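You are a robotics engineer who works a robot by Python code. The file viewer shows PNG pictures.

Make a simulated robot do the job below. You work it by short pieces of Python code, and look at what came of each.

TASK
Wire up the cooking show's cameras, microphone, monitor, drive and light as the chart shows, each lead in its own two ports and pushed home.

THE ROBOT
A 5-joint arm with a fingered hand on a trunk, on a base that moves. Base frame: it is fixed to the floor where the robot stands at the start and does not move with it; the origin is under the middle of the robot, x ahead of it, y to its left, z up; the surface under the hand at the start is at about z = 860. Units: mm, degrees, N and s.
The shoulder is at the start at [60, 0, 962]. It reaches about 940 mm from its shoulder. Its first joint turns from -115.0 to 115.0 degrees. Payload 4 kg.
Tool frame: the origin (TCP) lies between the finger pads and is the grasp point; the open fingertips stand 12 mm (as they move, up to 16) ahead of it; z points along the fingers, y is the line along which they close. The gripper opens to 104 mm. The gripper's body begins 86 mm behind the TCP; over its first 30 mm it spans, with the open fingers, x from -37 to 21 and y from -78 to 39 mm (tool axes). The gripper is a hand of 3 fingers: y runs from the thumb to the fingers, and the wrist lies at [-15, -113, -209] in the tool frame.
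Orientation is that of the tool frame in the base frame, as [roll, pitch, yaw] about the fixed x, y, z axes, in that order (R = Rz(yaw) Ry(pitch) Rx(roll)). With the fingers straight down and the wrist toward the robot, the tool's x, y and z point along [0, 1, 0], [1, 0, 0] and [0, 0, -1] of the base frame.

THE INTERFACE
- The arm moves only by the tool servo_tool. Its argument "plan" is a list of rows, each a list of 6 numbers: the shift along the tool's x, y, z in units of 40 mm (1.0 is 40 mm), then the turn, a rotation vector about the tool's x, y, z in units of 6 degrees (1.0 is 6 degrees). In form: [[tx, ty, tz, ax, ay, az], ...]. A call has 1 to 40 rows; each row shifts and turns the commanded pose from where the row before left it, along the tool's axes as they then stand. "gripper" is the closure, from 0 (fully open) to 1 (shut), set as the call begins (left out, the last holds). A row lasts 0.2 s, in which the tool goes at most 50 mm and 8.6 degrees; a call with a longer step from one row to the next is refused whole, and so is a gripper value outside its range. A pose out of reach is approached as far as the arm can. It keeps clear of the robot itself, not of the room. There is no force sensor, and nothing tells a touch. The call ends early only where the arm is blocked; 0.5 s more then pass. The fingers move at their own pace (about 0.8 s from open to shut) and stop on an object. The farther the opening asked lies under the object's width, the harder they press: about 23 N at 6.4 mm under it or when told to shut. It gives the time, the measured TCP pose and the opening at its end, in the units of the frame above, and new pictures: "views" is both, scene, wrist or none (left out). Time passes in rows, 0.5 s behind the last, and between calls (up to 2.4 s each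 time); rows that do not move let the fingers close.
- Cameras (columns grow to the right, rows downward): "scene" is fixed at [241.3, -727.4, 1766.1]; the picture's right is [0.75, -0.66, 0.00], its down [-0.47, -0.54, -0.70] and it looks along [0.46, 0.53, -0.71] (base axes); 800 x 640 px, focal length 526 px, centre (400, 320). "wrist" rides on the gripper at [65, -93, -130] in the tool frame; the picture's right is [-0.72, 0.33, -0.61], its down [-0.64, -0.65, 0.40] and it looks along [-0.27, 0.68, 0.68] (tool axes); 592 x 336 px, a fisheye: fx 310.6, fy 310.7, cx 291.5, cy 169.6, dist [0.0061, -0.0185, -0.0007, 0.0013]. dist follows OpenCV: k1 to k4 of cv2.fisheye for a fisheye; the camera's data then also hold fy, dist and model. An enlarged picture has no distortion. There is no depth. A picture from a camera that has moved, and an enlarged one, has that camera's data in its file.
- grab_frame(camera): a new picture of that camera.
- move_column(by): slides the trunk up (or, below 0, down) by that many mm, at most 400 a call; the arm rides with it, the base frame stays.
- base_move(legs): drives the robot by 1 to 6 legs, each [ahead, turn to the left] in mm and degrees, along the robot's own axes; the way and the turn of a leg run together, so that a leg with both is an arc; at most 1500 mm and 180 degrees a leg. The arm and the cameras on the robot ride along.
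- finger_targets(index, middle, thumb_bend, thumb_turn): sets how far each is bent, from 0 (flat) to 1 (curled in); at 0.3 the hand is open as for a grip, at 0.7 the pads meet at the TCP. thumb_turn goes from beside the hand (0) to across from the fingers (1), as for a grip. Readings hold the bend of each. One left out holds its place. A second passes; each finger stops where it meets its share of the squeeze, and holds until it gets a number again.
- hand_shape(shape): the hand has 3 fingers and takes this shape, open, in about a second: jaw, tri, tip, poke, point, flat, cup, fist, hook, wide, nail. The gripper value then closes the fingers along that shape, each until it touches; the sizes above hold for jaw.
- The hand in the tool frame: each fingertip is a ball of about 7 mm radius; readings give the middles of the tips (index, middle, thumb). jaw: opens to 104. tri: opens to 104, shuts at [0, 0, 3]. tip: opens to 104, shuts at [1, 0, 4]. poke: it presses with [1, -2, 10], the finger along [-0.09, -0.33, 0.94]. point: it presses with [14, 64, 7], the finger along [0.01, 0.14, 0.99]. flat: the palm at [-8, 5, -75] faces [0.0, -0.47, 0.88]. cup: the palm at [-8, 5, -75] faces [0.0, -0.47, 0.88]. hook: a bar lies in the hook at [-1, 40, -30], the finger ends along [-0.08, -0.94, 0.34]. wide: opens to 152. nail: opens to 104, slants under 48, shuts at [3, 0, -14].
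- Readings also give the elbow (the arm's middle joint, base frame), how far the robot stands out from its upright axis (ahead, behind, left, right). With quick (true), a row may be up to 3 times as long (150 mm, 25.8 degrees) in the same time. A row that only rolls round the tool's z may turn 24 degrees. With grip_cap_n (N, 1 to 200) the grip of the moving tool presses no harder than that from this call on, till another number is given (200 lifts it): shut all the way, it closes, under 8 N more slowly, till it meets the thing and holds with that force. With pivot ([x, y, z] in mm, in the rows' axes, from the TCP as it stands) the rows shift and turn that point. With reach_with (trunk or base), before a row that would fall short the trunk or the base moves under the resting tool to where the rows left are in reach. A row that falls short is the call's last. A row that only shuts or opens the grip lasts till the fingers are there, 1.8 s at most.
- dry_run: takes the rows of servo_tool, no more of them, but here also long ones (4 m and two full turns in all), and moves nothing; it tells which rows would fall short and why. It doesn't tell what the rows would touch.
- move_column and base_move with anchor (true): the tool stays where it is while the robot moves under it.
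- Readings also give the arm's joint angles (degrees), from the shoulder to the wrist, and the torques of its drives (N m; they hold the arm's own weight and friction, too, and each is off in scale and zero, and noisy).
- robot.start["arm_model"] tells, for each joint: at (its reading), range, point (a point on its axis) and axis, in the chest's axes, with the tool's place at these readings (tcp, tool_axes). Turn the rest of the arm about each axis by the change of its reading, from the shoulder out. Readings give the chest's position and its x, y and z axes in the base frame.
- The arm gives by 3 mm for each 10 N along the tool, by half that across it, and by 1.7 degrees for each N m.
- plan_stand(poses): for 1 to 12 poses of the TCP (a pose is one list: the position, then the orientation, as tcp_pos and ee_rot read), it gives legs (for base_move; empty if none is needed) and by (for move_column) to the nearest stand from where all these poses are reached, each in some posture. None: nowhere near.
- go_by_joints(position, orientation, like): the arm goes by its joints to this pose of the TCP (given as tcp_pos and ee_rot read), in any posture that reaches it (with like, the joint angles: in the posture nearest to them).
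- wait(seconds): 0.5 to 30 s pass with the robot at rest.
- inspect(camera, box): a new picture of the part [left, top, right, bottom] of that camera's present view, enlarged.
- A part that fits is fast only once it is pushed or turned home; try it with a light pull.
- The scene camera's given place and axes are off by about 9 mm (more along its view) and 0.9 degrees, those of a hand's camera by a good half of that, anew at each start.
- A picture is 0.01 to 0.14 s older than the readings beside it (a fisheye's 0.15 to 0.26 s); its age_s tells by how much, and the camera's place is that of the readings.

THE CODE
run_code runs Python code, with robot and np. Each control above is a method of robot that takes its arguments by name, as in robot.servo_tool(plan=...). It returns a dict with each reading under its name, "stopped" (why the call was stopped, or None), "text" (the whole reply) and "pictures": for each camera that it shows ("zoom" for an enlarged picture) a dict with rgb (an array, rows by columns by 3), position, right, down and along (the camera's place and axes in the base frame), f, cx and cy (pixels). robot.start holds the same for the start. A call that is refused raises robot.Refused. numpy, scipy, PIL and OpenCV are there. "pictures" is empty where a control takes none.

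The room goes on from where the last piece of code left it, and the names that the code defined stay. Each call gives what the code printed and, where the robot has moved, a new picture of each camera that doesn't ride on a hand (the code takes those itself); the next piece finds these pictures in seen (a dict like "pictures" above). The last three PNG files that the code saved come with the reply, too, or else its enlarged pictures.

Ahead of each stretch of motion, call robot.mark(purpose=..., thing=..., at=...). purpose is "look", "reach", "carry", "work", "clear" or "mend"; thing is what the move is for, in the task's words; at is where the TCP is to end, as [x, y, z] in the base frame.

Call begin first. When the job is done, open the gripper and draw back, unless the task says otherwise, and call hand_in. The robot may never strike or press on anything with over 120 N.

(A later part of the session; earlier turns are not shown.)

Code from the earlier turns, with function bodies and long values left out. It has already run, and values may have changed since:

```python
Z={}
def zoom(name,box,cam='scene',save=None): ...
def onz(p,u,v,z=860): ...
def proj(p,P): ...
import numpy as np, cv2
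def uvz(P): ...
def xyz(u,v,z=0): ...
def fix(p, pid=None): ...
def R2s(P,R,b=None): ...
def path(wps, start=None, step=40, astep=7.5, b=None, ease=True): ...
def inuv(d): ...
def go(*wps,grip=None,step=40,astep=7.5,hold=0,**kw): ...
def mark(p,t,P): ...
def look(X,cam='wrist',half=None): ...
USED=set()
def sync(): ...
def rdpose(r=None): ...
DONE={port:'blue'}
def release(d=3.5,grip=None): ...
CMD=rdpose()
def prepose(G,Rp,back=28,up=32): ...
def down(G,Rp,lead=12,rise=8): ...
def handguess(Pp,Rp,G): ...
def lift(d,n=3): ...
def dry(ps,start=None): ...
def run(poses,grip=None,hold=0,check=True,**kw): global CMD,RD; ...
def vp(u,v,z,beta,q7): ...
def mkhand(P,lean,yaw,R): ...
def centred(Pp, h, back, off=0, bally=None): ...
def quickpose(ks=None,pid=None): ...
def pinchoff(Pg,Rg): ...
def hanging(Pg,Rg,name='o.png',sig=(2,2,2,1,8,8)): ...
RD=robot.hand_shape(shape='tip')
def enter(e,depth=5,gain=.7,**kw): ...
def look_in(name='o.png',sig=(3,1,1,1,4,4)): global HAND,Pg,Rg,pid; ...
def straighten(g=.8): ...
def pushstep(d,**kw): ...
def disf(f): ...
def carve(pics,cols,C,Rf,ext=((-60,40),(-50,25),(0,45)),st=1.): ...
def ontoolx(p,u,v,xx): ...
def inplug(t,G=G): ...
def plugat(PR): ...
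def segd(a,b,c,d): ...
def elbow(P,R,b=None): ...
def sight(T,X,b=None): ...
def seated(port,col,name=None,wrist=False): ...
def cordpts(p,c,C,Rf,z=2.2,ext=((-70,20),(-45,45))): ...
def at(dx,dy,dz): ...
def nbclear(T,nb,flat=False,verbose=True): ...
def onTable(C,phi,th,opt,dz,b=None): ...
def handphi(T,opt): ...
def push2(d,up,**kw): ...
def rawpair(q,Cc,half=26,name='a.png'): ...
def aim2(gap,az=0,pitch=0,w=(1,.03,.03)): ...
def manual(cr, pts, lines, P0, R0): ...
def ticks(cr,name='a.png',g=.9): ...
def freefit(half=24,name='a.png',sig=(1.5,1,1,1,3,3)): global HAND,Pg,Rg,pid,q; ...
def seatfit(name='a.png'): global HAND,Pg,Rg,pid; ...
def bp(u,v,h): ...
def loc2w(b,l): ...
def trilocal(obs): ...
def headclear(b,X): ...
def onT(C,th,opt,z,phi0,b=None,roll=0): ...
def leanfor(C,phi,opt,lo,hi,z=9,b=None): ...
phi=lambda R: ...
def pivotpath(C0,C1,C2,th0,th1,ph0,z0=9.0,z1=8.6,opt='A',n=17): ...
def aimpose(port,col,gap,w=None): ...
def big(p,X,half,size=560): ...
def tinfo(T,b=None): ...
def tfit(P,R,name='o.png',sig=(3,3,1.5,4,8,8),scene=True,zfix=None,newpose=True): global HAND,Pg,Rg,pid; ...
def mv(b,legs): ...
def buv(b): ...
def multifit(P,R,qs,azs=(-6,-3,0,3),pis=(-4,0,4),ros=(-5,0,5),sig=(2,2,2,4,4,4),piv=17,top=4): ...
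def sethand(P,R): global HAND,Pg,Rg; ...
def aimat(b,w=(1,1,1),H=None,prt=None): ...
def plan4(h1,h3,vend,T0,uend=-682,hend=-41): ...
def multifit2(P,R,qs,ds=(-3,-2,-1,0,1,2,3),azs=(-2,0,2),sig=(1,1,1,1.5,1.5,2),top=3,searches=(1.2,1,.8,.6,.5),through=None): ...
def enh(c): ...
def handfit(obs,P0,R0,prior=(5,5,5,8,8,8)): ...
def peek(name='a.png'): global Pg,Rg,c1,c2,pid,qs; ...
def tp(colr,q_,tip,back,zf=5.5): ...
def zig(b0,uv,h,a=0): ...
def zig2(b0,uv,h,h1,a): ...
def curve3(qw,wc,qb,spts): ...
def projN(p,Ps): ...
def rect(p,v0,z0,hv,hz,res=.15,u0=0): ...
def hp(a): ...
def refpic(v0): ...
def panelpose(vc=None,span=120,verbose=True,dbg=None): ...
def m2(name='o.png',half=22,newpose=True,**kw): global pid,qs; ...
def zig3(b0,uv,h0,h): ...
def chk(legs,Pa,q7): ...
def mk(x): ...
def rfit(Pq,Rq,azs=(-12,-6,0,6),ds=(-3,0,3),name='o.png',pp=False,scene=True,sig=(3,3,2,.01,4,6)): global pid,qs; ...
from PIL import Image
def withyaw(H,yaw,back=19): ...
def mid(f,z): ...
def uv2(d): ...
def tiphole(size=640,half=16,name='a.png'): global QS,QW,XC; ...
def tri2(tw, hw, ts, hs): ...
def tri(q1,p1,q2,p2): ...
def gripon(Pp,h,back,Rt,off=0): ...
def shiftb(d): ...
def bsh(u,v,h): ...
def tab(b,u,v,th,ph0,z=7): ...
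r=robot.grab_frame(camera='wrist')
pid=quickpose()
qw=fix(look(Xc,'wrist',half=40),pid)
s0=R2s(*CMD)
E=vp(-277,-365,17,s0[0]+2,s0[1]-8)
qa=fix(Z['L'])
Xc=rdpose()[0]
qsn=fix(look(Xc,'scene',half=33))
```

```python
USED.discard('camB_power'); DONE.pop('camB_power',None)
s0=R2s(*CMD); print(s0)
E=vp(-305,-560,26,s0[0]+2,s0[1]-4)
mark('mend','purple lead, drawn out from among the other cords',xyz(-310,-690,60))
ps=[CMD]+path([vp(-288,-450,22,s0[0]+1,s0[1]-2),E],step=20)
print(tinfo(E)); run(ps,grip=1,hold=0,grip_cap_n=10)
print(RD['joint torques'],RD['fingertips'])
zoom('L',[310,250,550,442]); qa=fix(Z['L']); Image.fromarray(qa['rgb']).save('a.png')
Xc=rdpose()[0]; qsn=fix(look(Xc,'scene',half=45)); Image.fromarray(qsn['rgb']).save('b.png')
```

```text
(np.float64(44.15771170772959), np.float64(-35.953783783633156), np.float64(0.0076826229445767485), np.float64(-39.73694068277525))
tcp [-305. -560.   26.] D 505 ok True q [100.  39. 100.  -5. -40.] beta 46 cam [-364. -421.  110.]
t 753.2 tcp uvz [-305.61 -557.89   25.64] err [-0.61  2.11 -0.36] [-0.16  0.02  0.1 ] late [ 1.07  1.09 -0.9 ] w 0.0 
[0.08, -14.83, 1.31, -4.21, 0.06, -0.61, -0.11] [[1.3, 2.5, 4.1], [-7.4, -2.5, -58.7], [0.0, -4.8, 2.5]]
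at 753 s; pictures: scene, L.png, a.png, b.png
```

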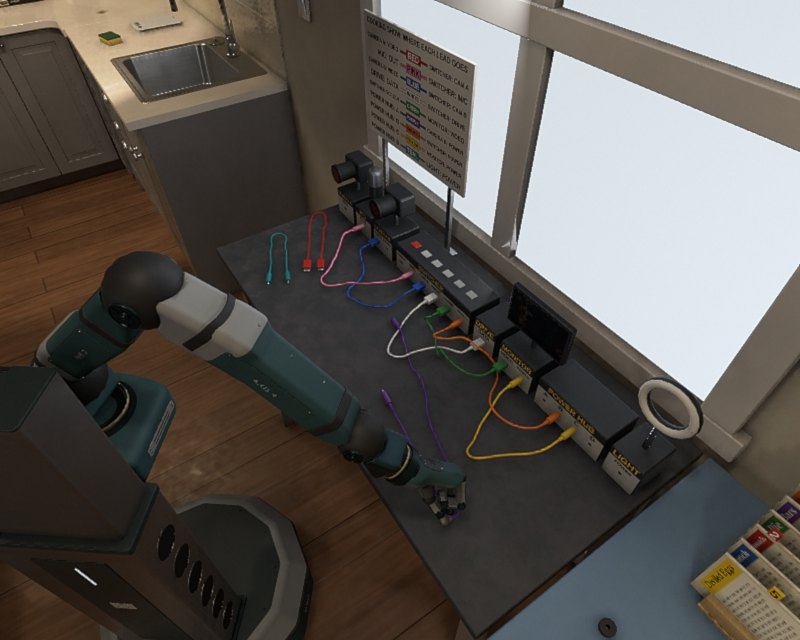

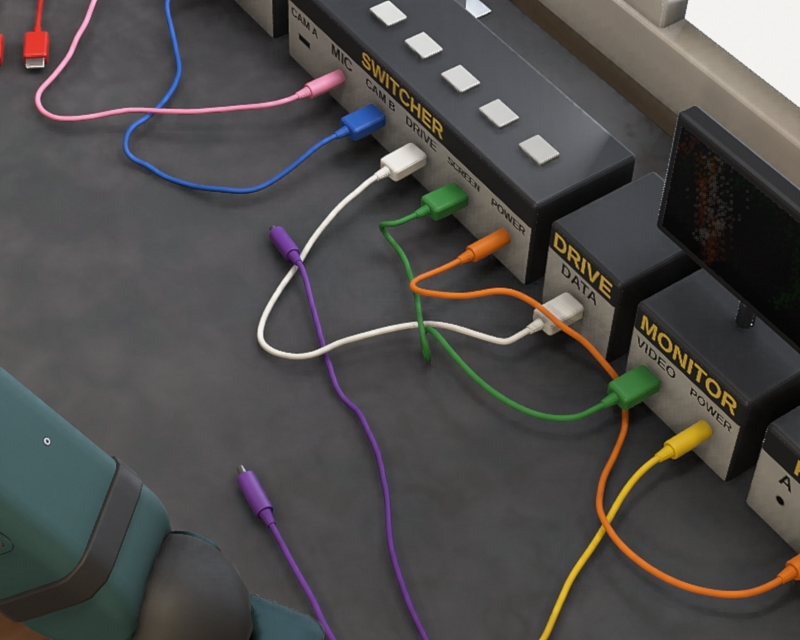

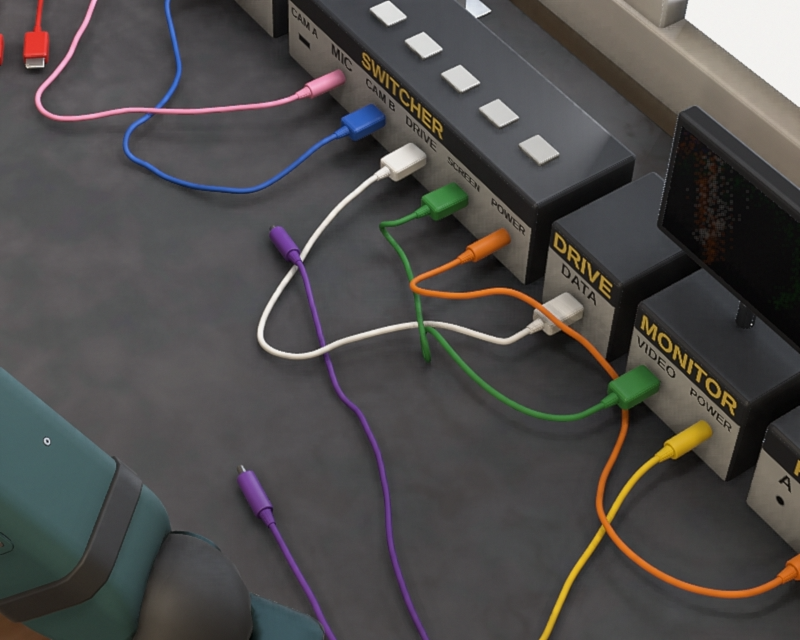

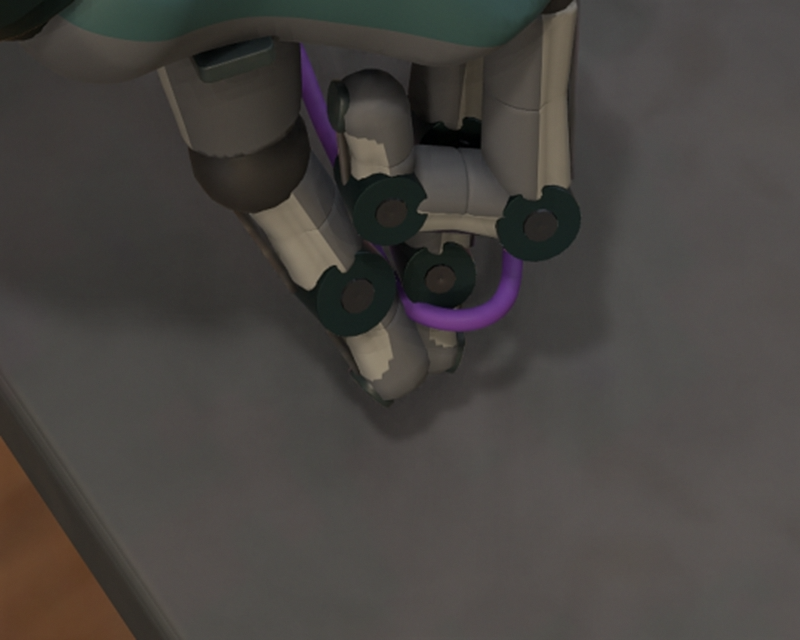

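```python
s0=R2s(*CMD)
E=vp(-325,-705,50,s0[0]+6,s0[1]-12); print(tinfo(E))
go(E,step=18)
print(RD['joint torques'],RD['fingertips'])
zoom('L',[330,270,570,462]); qa=fix(Z['L']); Image.fromarray(qa['rgb']).save('a.png')
```

```text
tcp [-325. -705.   50.] D 587 ok True q [108.  50.  78.   0. -52.] beta 52 cam [-379. -553.  111.]
t 755.6 tcp uvz [-325.04 -704.87   50.07] err [-0.04  0.13  0.07] [ 0.05 -0.08  0.05] late [ 0.45  0.33 -1.97] w 0.0 
[-0.21, -17.02, 1.24, -4.77, 0.08, -0.62, -0.14] [[1.3, 2.5, 4.1], [-7.4, -2.5, -58.7], [0.0, -4.8, 2.5]]
at 756 s; pictures: scene, L.png, a.png
```

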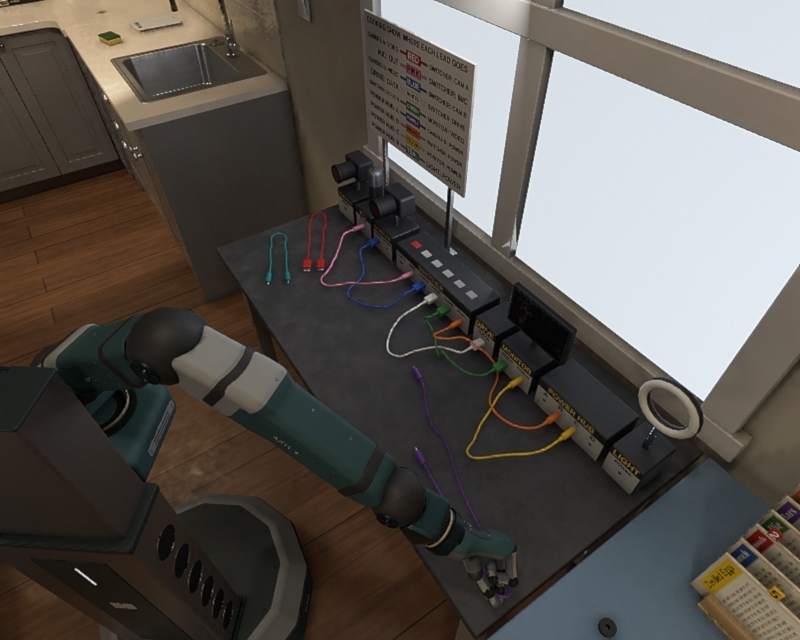

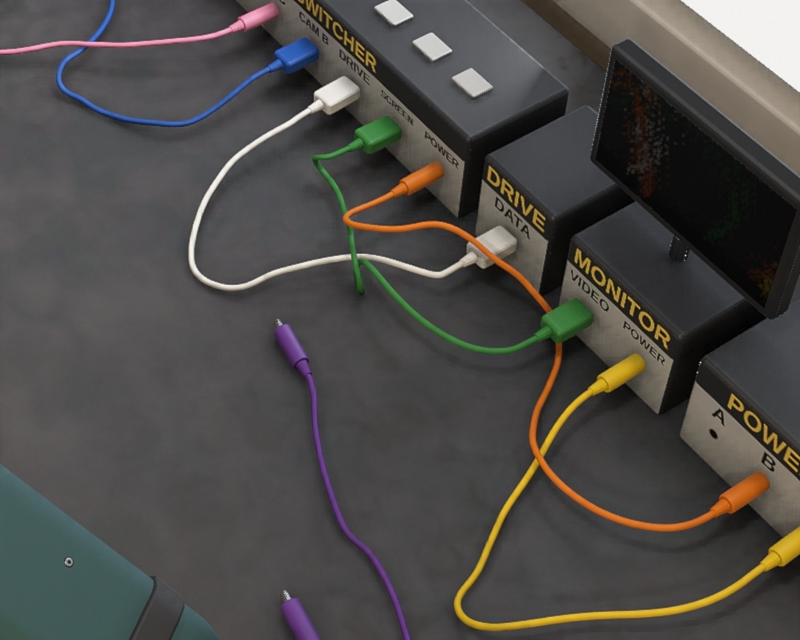

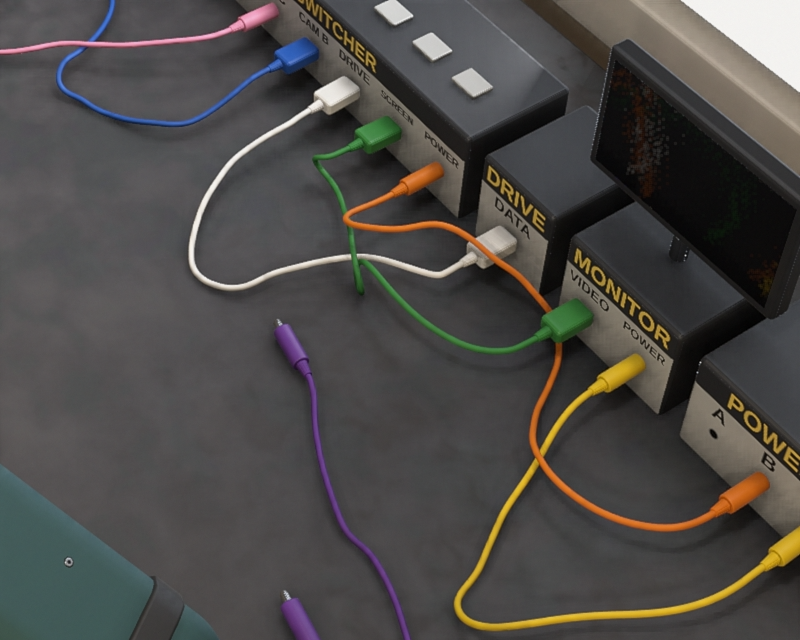

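```python
s0=R2s(*CMD)
E=vp(-215,-330,505,52,-40)
ps=path([vp(-295,-590,240,52,-48),vp(-245,-430,420,52,-44),E],step=30)
for p in ps[::4]+ps[-1:]: print(tinfo(p))
mark('mend','purple lead, lifted to be laid down the other way round',E[0])
run(ps,hold=2)
print(RD['joint torques'],RD['fingertips'])
r=robot.grab_frame(camera='wrist')
Image.fromarray(r['pictures']['wrist']['rgb']).resize((1184,672),Image.LANCZOS).save('w.png')
zoom('L',[200,120,560,408]); qa=fix(Z['L']); Image.fromarray(qa['rgb']).save('a.png')
```

```text
tcp [-323. -698.   62.] D 582 ok True q [107.  48.  79.   1. -52.] beta 52 cam [-378. -546.  123.]
tcp [-307. -638.  161.] D 556 ok True q [104.  33.  87.   8. -50.] beta 52 cam [-371. -490.  223.]
tcp [-290. -575.  257.] D 550 ok True q [ 99.  22.  88.  18. -48.] beta 52 cam [-363. -432.  320.]
tcp [-267. -499.  342.] D 557 ok True q [ 93.  13.  86.  28. -46.] beta 52 cam [-352. -364.  407.]
tcp [-243. -423.  426.] D 585 ok True q [ 86.   9.  78.  41. -44.] beta 52 cam [-342. -298.  492.]
tcp [-217. -336.  499.] D 621 ok True q [ 78.   8.  66.  53. -40.] beta 52 cam [-331. -226.  568.]
tcp [-215. -330.  505.] D 625 ok True q [ 77.   9.  65.  54. -40.] beta 52 cam [-330. -221.  574.]
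t 760.6 tcp uvz [-213.22 -330.37  506.47] err [ 1.78 -0.37  1.47] [-0.15 -0.13  0.28] late [ 0.84  0.75 -0.56] w 0.0 
[-0.84, -9.99, 1.26, -4.94, 0.07, -0.67, -0.06] [[1.3, 2.5, 4.1], [-7.4, -2.5, -58.7], [0.0, -4.8, 2.5]]
at 762 s; pictures: scene, w.png, L.png, a.png
```

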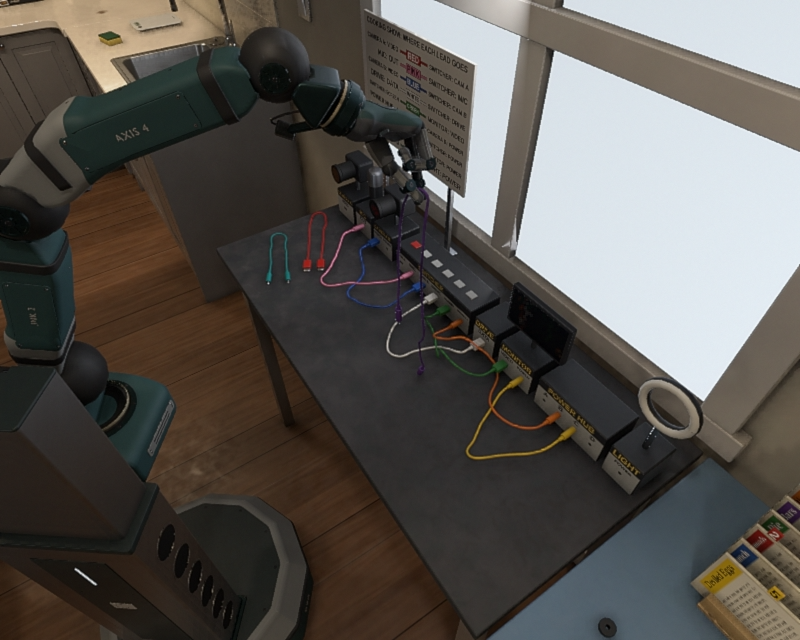

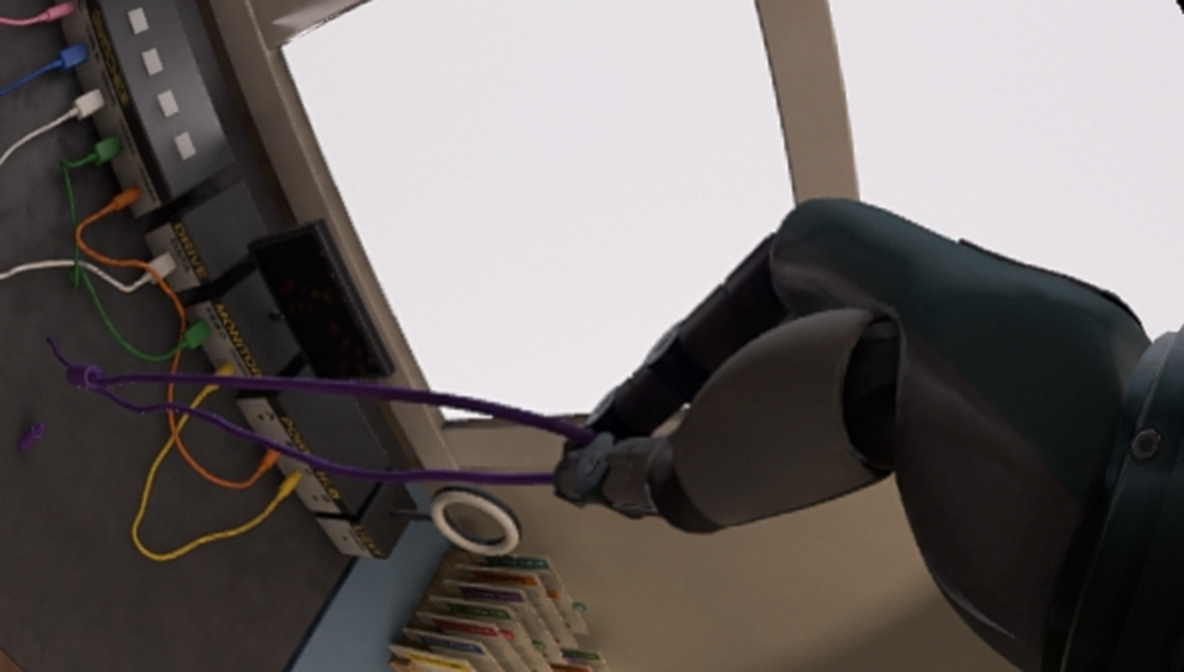

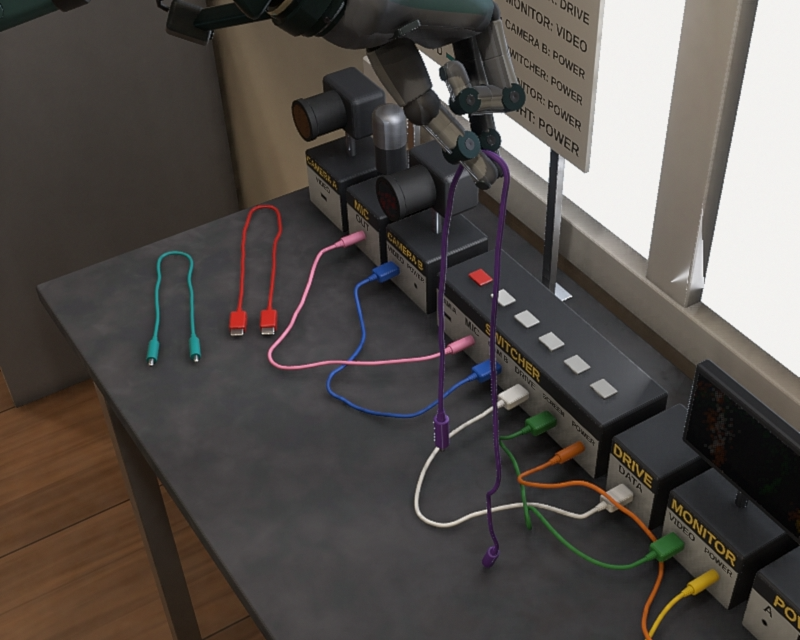

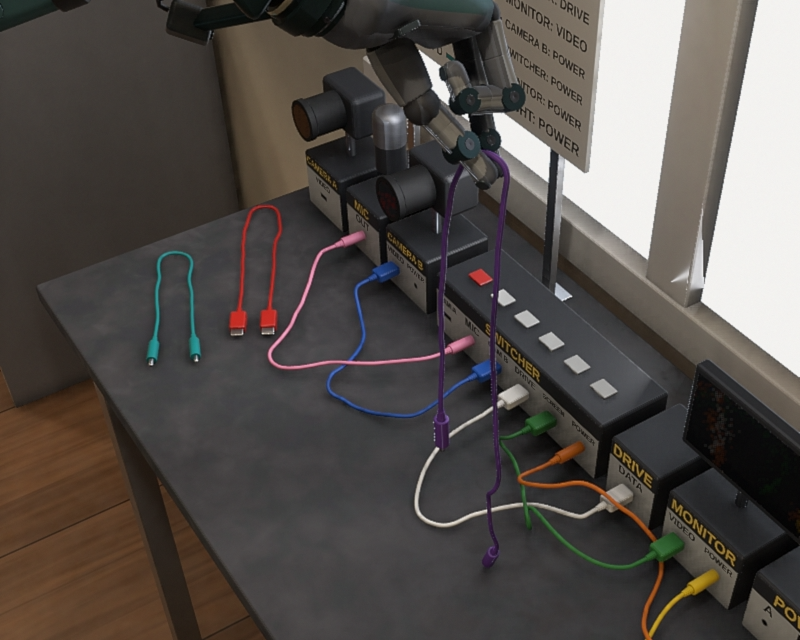

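```python
sync()
pid=quickpose()
qsn=fix(look(xyz(-210,-320,40),'scene',half=50)); qw=fix(look(xyz(-215,-330,120),'wrist',half=70),pid)
Image.fromarray(qw['rgb']).save('a.png'); Image.fromarray(qsn['rgb']).save('b.png')
for z in (0,50,250): print(z,proj(qw,xyz(-213,-330,z)).round(0),proj(qsn,xyz(-213,-330,z)).round(0))
```

```text
pose 241 3 ports, dp [ 0.12  0.32  0.21  0.02 -0.02 -0.02] max res 0.4
0 [148. 266.] [414. 446.]
50 [186. 265.] [416. 331.]
250 [392. 260.] [ 429. -222.]
at 762 s; pictures: a.png, b.png
```

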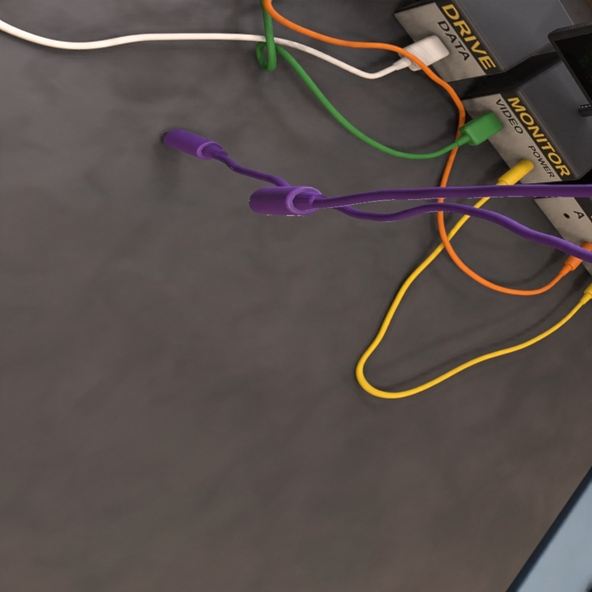

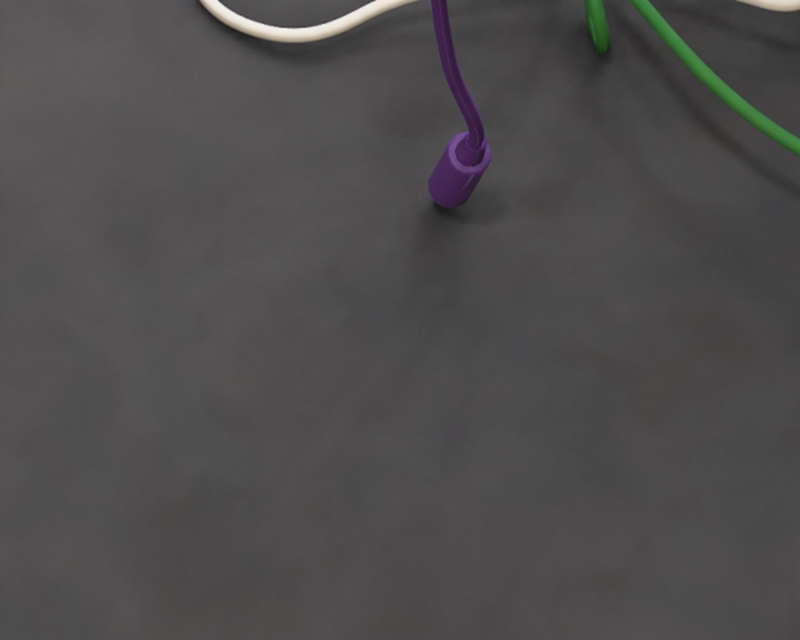

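```python
print(uvz(tri(qw,(172,139),qsn,(446,192))),uvz(tri(qw,(208,150),qsn,(470,150))))
zoom('L',[360,270,460,400]); q2=fix(Z['L']); Image.fromarray(q2['rgb']).save('a.png')
```

```text
[-161.51 -270.97    5.5 ] [-162.38 -281.96   35.73]
at 762 s; pictures: L.png, a.png
```

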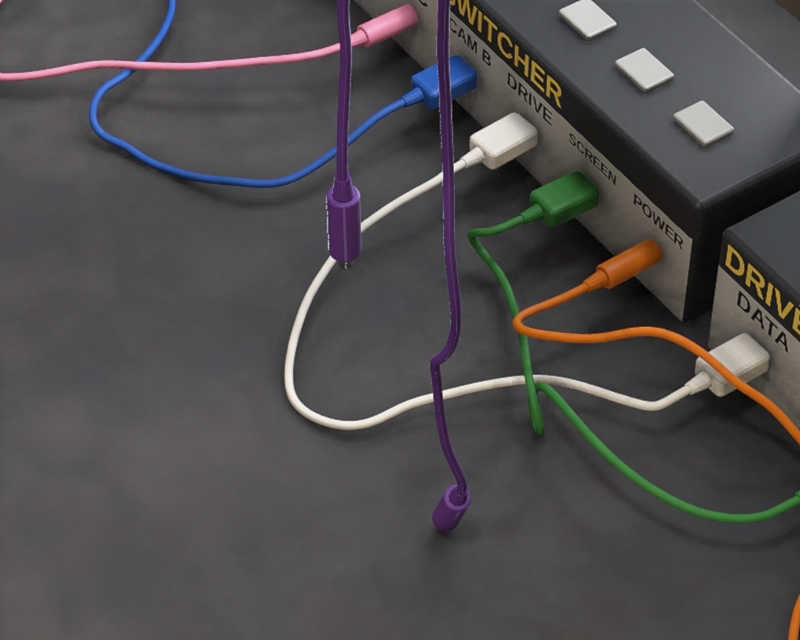

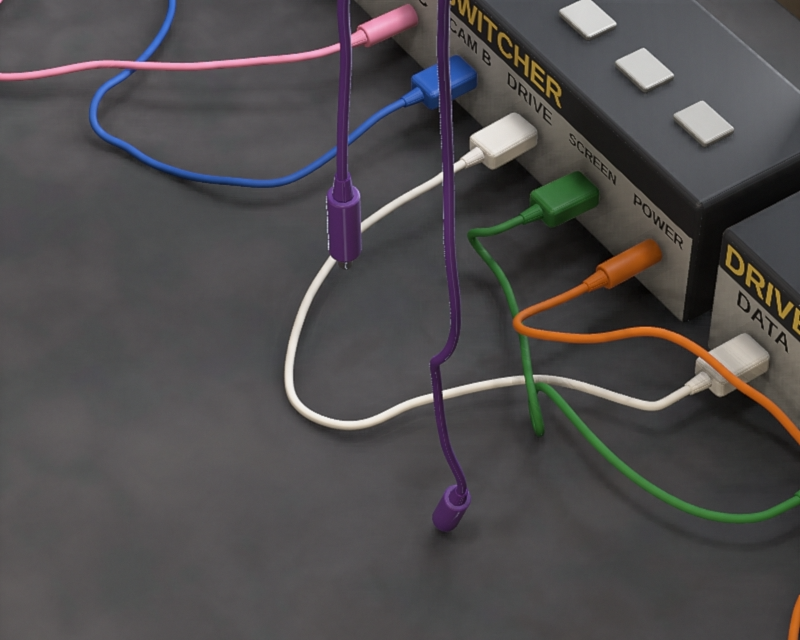

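```python
H1=vp(-290,-275,440,52,-38); H1b=vp(-285,-200,365,50,-30); H2=vp(-195,-105,305,48,-20)
ps=path([vp(-255,-292,480,52,-40),H1,H1b,H2],step=20)
for p in ps[::4]+ps[-1:]: print(tinfo(p))
mark('mend','purple lead, laid down with its plugs toward the devices',xyz(-280,90,20))
run(ps,hold=3)
pid=quickpose()
zoom('L',[270,150,510,400]); qa=fix(Z['L']); Image.fromarray(qa['rgb']).save('a.png')
qw=fix(look(xyz(-205,-130,40),'wrist',half=110),pid); Image.fromarray(qw['rgb']).save('b.png')
```

```text
tcp [-221. -324.  501.] D 616 ok True q [ 77.   7.  68.  53. -40.] beta 52 cam [-337. -215.  570.]
tcp [-272. -284.  461.] D 545 ok True q [ 75.  -6.  90.  45. -39.] beta 52 cam [-390. -178.  530.]
tcp [-288. -239.  404.] D 487 ok True q [ 72. -12. 104.  37. -34.] beta 51 cam [-407. -140.  480.]
tcp [-271. -185.  356.] D 458 ok True q [ 65. -11. 110.  31. -28.] beta 50 cam [-395.  -98.  439.]
tcp [-223. -134.  323.] D 470 ok True q [ 59.  -4. 108.  28. -23.] beta 49 cam [-350.  -59.  413.]
tcp [-195. -105.  305.] D 482 ok True q [ 56.   1. 105.  26. -20.] beta 48 cam [-323.  -36.  399.]
t 766.8 tcp uvz [-195.09 -105.47  304.66] err [-0.09 -0.47 -0.34] [ 0.11 -0.03 -0.05] late [0.07 0.46 0.32] w 0.0 
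 pose 242 2 ports, dp [-0.15 -0.12 -0.11 -0.02  0.02  0.  ] max res 0.1
at 768 s; pictures: scene, L.png, a.png, b.png
```

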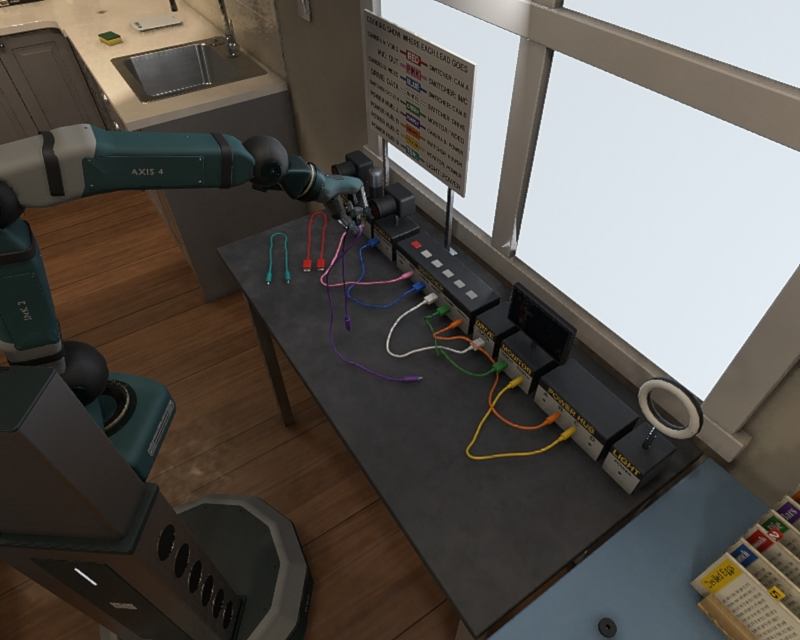

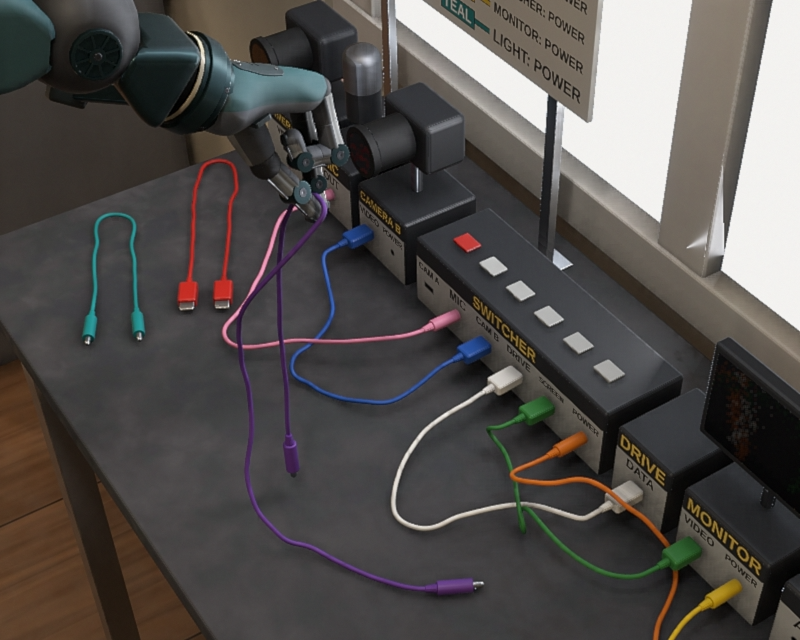

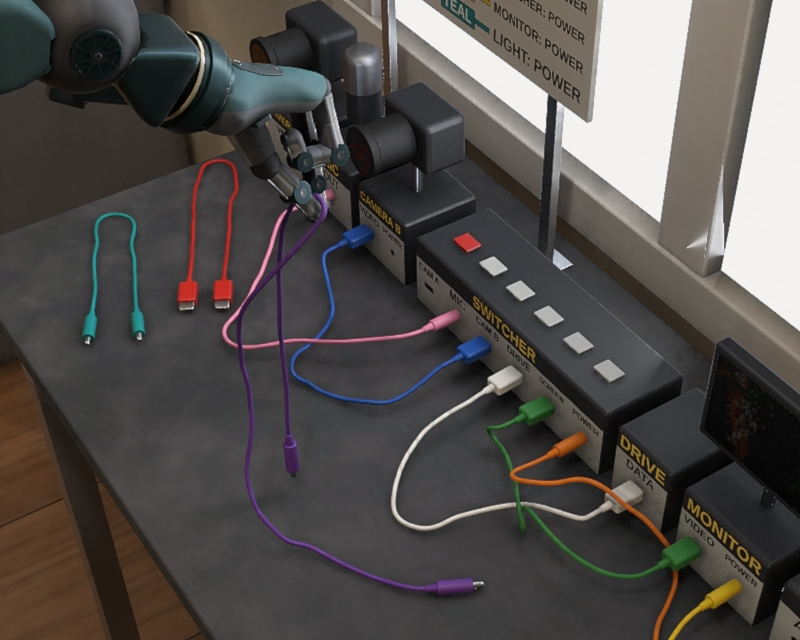

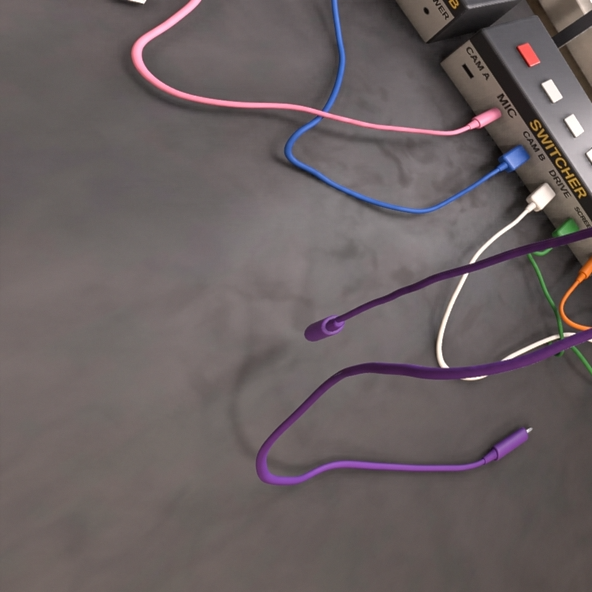

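```python
print('PuA front',uvz(tri(qw,(310,333),qa,(292,468))),'back',uvz(tri(qw,(332,325),qa,(290,445))))
zz=xyz(0,0,5.2)[2]
print('PuB',uvz(onz(qa,482,584,zz)),uvz(onz(qa,438,587,zz)))
for a_,b_ in (((262,462),(252,490)),((280,480),(280,535)),((335,466),(320,550)),((355,370),(240,330)),((300,415),(248,410))):
    print(uvz(tri(qw,a_,qa,b_)).round(0))
```

```text
PuA front [-227.56  -83.63   14.42] back [-226.15  -83.82   44.55]
PuB [-158.91 -279.4     5.2 ] [-191.24 -261.47    5.2 ]
[-285. -119.   52.]
[-279. -144.   13.]
[-255. -168.   -0.]
[-265.  -82.  193.]
[-273.  -98.  122.]
at 768 s; pictures: none, as the robot has not moved
```

```python
W=[vp(-178,-140,303,48,-18),vp(-180,-142,290,48,-16),vp(-215,-85,245,48,-5),vp(-235,-10,175,48,12),vp(-243,70,95,48,32),vp(-243,118,35,48,45)]
ps=path(W[:2],step=12)+path(W[2:],start=W[1],step=20,astep=5)
for p in ps[::4]+ps[-1:]: print(tinfo(p))
run(ps,hold=1)
pid=quickpose()
zoom('L',[250,220,450,400]); qa=fix(Z['L']); Image.fromarray(qa['rgb']).save('a.png')
r=robot.grab_frame(camera='wrist')
Image.fromarray(r['pictures']['wrist']['rgb']).resize((1184,672),Image.LANCZOS).save('w.png')
```

```text
tcp [-193. -110.  305.] D 484 ok True q [ 56.   2. 105.  26. -20.] beta 48 cam [-320.  -40.  399.]
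tcp [-180. -142.  293.] D 490 ok True q [ 60.   5. 103.  24. -16.] beta 48 cam [-300.  -64.  390.]
tcp [-202. -107.  262.] D 452 ok True q [ 57.   2. 112.  19.  -9.] beta 48 cam [-320.  -34.  365.]
tcp [-224.  -50.  212.] D 405 ok True q [ 52.   1. 121.  10.   3.] beta 48 cam [-340.   12.  324.]
tcp [-237.    7.  158.] D 373 ok True q [ 46.   5. 128.  -1.  16.] beta 48 cam [-348.   55.  281.]
tcp [-242.   63.  101.] D 360 ok True q [ 40.  13. 130. -11.  30.] beta 48 cam [-347.   95.  235.]
tcp [-243.  114.   40.] D 365 ok True q [ 35.  24. 129. -22.  44.] beta 48 cam [-340.  130.  182.]
tcp [-243.  118.   35.] D 366 ok True q [ 35.  25. 129. -22.  45.] beta 48 cam [-339.  132.  178.]
t 775.2 tcp uvz [-243.22  118.67   37.3 ] err [-0.22  0.67  2.3 ] [ 0.01 -0.07  0.19] late [-0.44  0.18  1.26] w 0.0 
 pose 243 3 ports, dp [ 0.8  -0.22  0.14  0.   -0.01 -0.07] max res 0.3
at 776 s; pictures: scene, L.png, a.png, w.png
```

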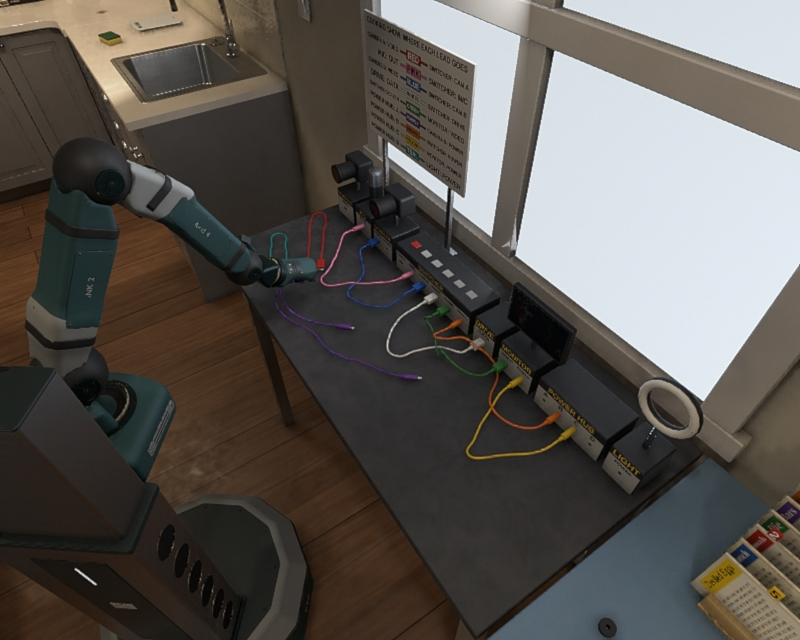

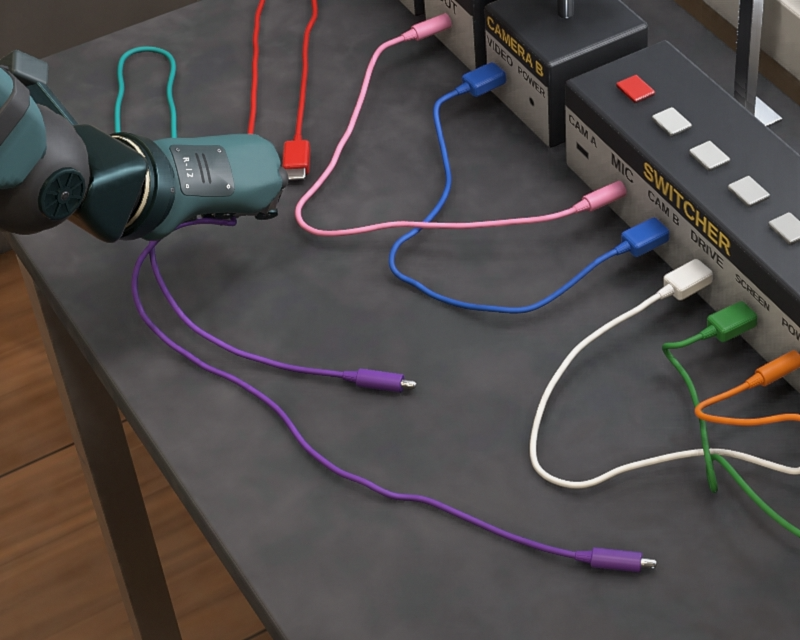

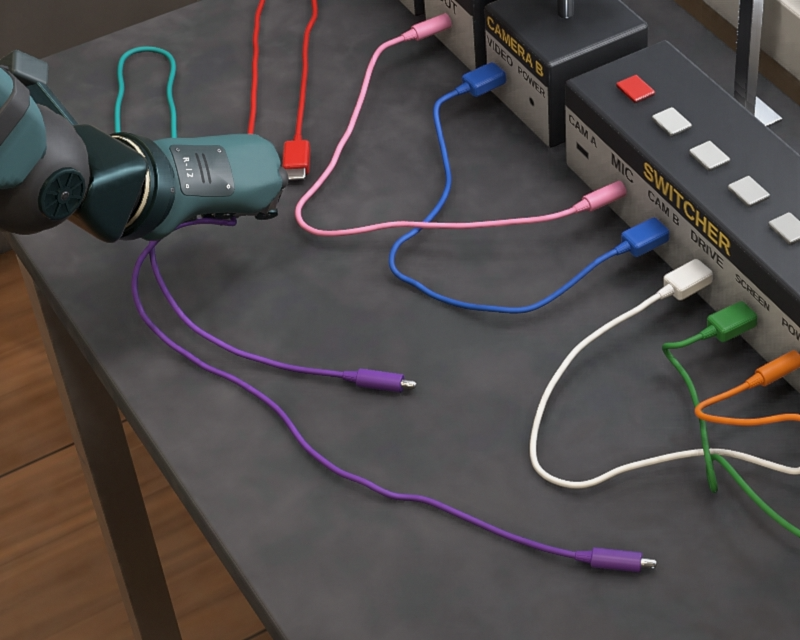

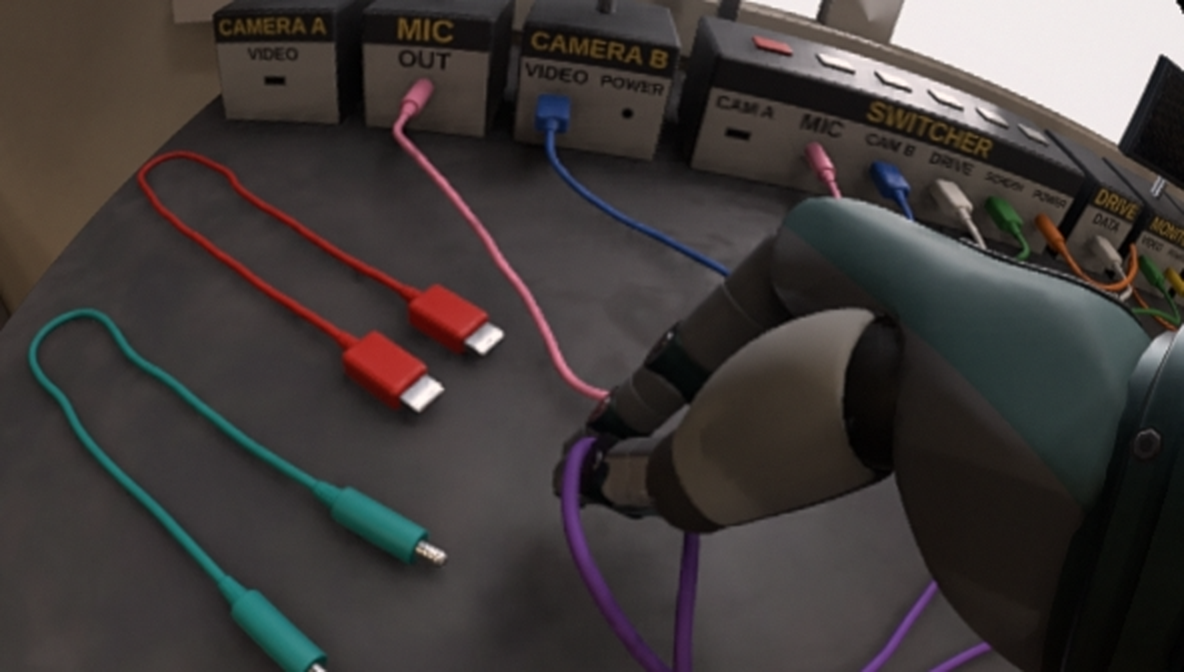

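```python
for px in ((135,290),(160,335),(230,378),(320,460),(400,497),(180,315),(240,352),(302,215)):
    print(px,uvz(onz(qa,*px,xyz(0,0,2)[2])).round(0))
E=vp(-178,88,30,48,45)
go(E,step=15)
mark('clear','purple lead, laid on the table',xyz(-270,170,70))
run([CMD],grip=.74,hold=0)
zoom('L',[250,220,450,400]); qa=fix(Z['L']); Image.fromarray(qa['rgb']).save('a.png')
r=robot.grab_frame(camera='wrist')
Image.fromarray(r['pictures']['wrist']['rgb']).resize((1184,672),Image.LANCZOS).save('w.png')
```

```text
(135, 290) [-321.  117.    2.]
(160, 335) [-325.   67.    2.]
(230, 378) [-303.    5.    2.]
(320, 460) [-288.  -92.    2.]
(400, 497) [-261. -147.    2.]
(180, 315) [-306.   77.    2.]
(240, 352) [-287.   23.    2.]
(302, 215) [-188.  121.    2.]
t 777.1 tcp uvz [-175.68   88.25   32.54] err [2.32 0.25 2.54] [-0.02 -0.09  0.17] late [0.77 0.06 1.1 ] w 0.0 
t 778.4 tcp uvz [-175.84   87.76   32.66] err [ 2.16 -0.24  2.66] [-0.02 -0.16  0.15] late [0.85 0.   1.02] w 27.5
at 778 s; pictures: scene, L.png, a.png, w.png
```

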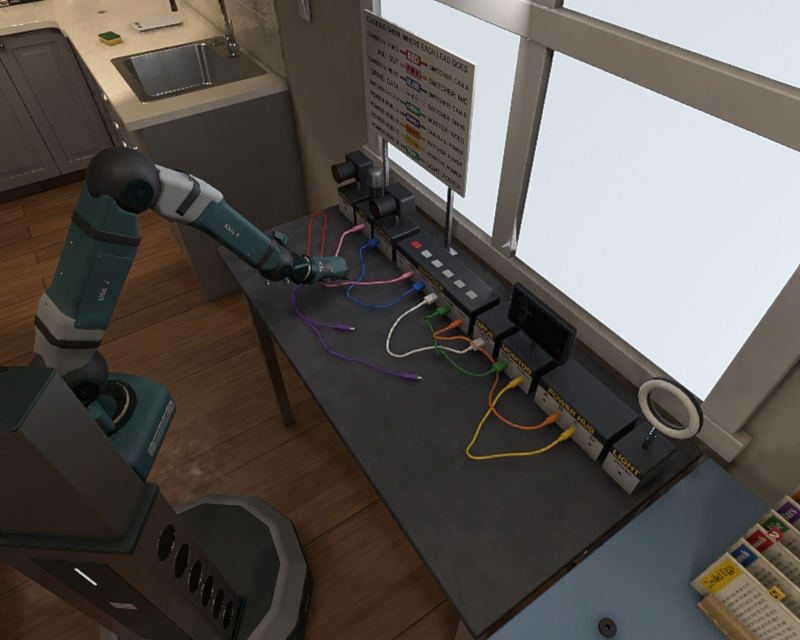

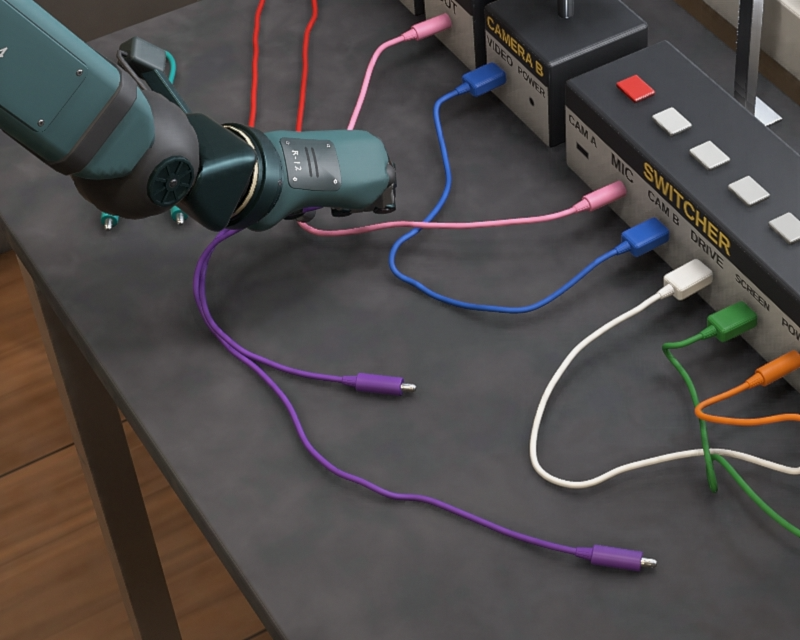

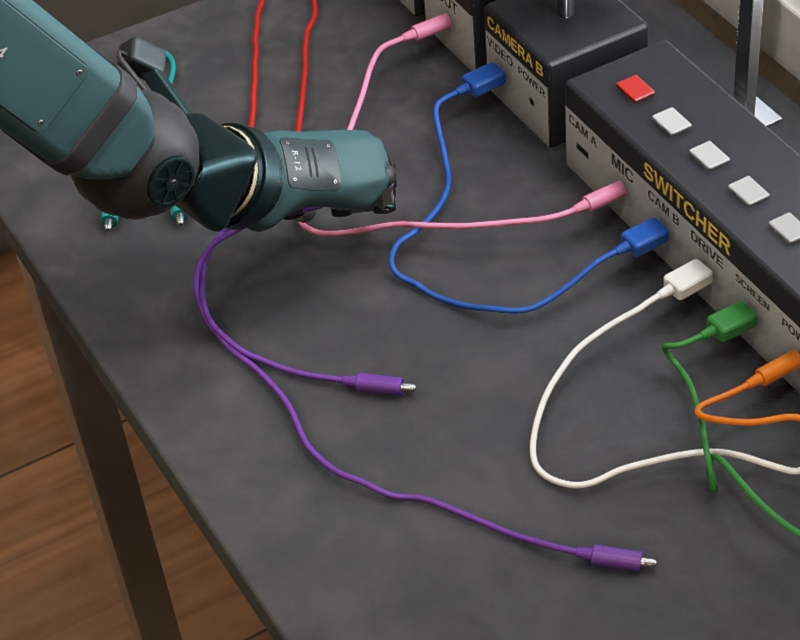

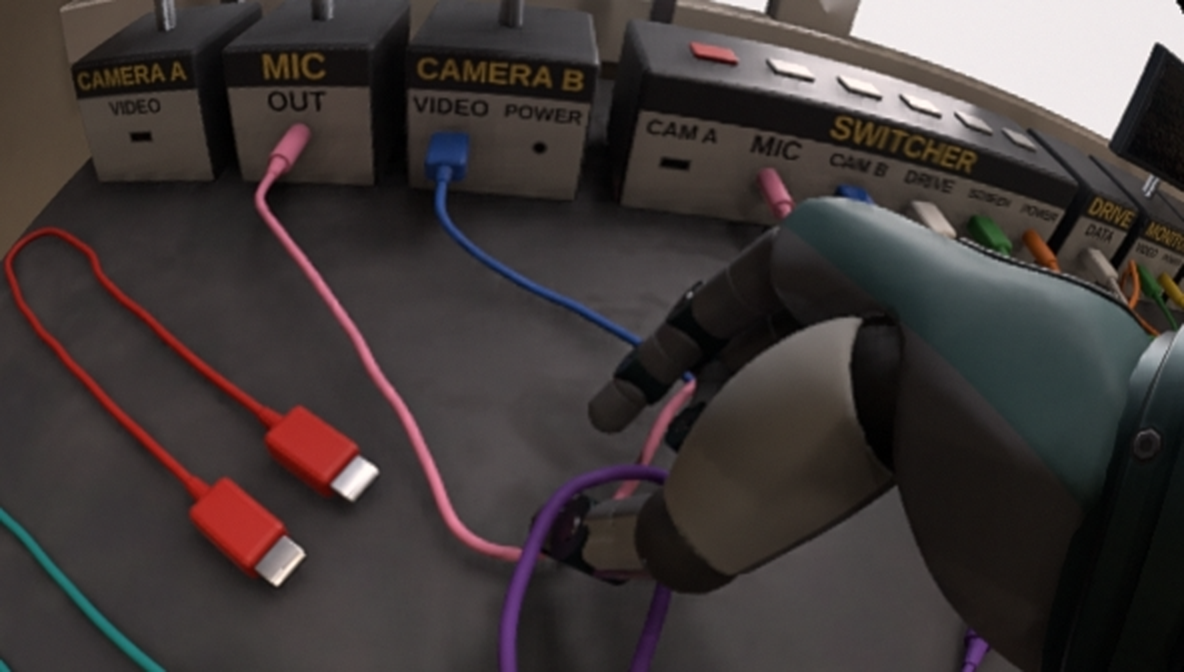

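```python
dth=-(CMD[1]@np.array([0,.5,.86])); print(inuv(dth))
u0=uvz(CMD[0]); d=inuv(dth)*62
E=vp(u0[0]+d[0],u0[1]+d[1],u0[2]+d[2]+8,42,42); print(tinfo(E))
go(E,step=22,hold=1)
zoom('L',[250,220,450,400]); qa=fix(Z['L']); Image.fromarray(qa['rgb']).save('a.png')
r=robot.grab_frame(camera='wrist')
Image.fromarray(r['pictures']['wrist']['rgb']).resize((1184,672),Image.LANCZOS).save('w.png')
```

```text
[-0.64 -0.23  0.72]
tcp [-218.   74.   83.] D 398 ok True q [ 40.  19. 123.  -4.  42.] beta 42 cam [-300.  102.  232.]
t 779.8 tcp uvz [-215.51   74.38   84.01] err [2.34 0.76 1.18] [ 0.04 -0.26 -0.04] late [ 1.49  1.68 -0.32] w 27.3
at 780 s; pictures: scene, L.png, a.png, w.png
```

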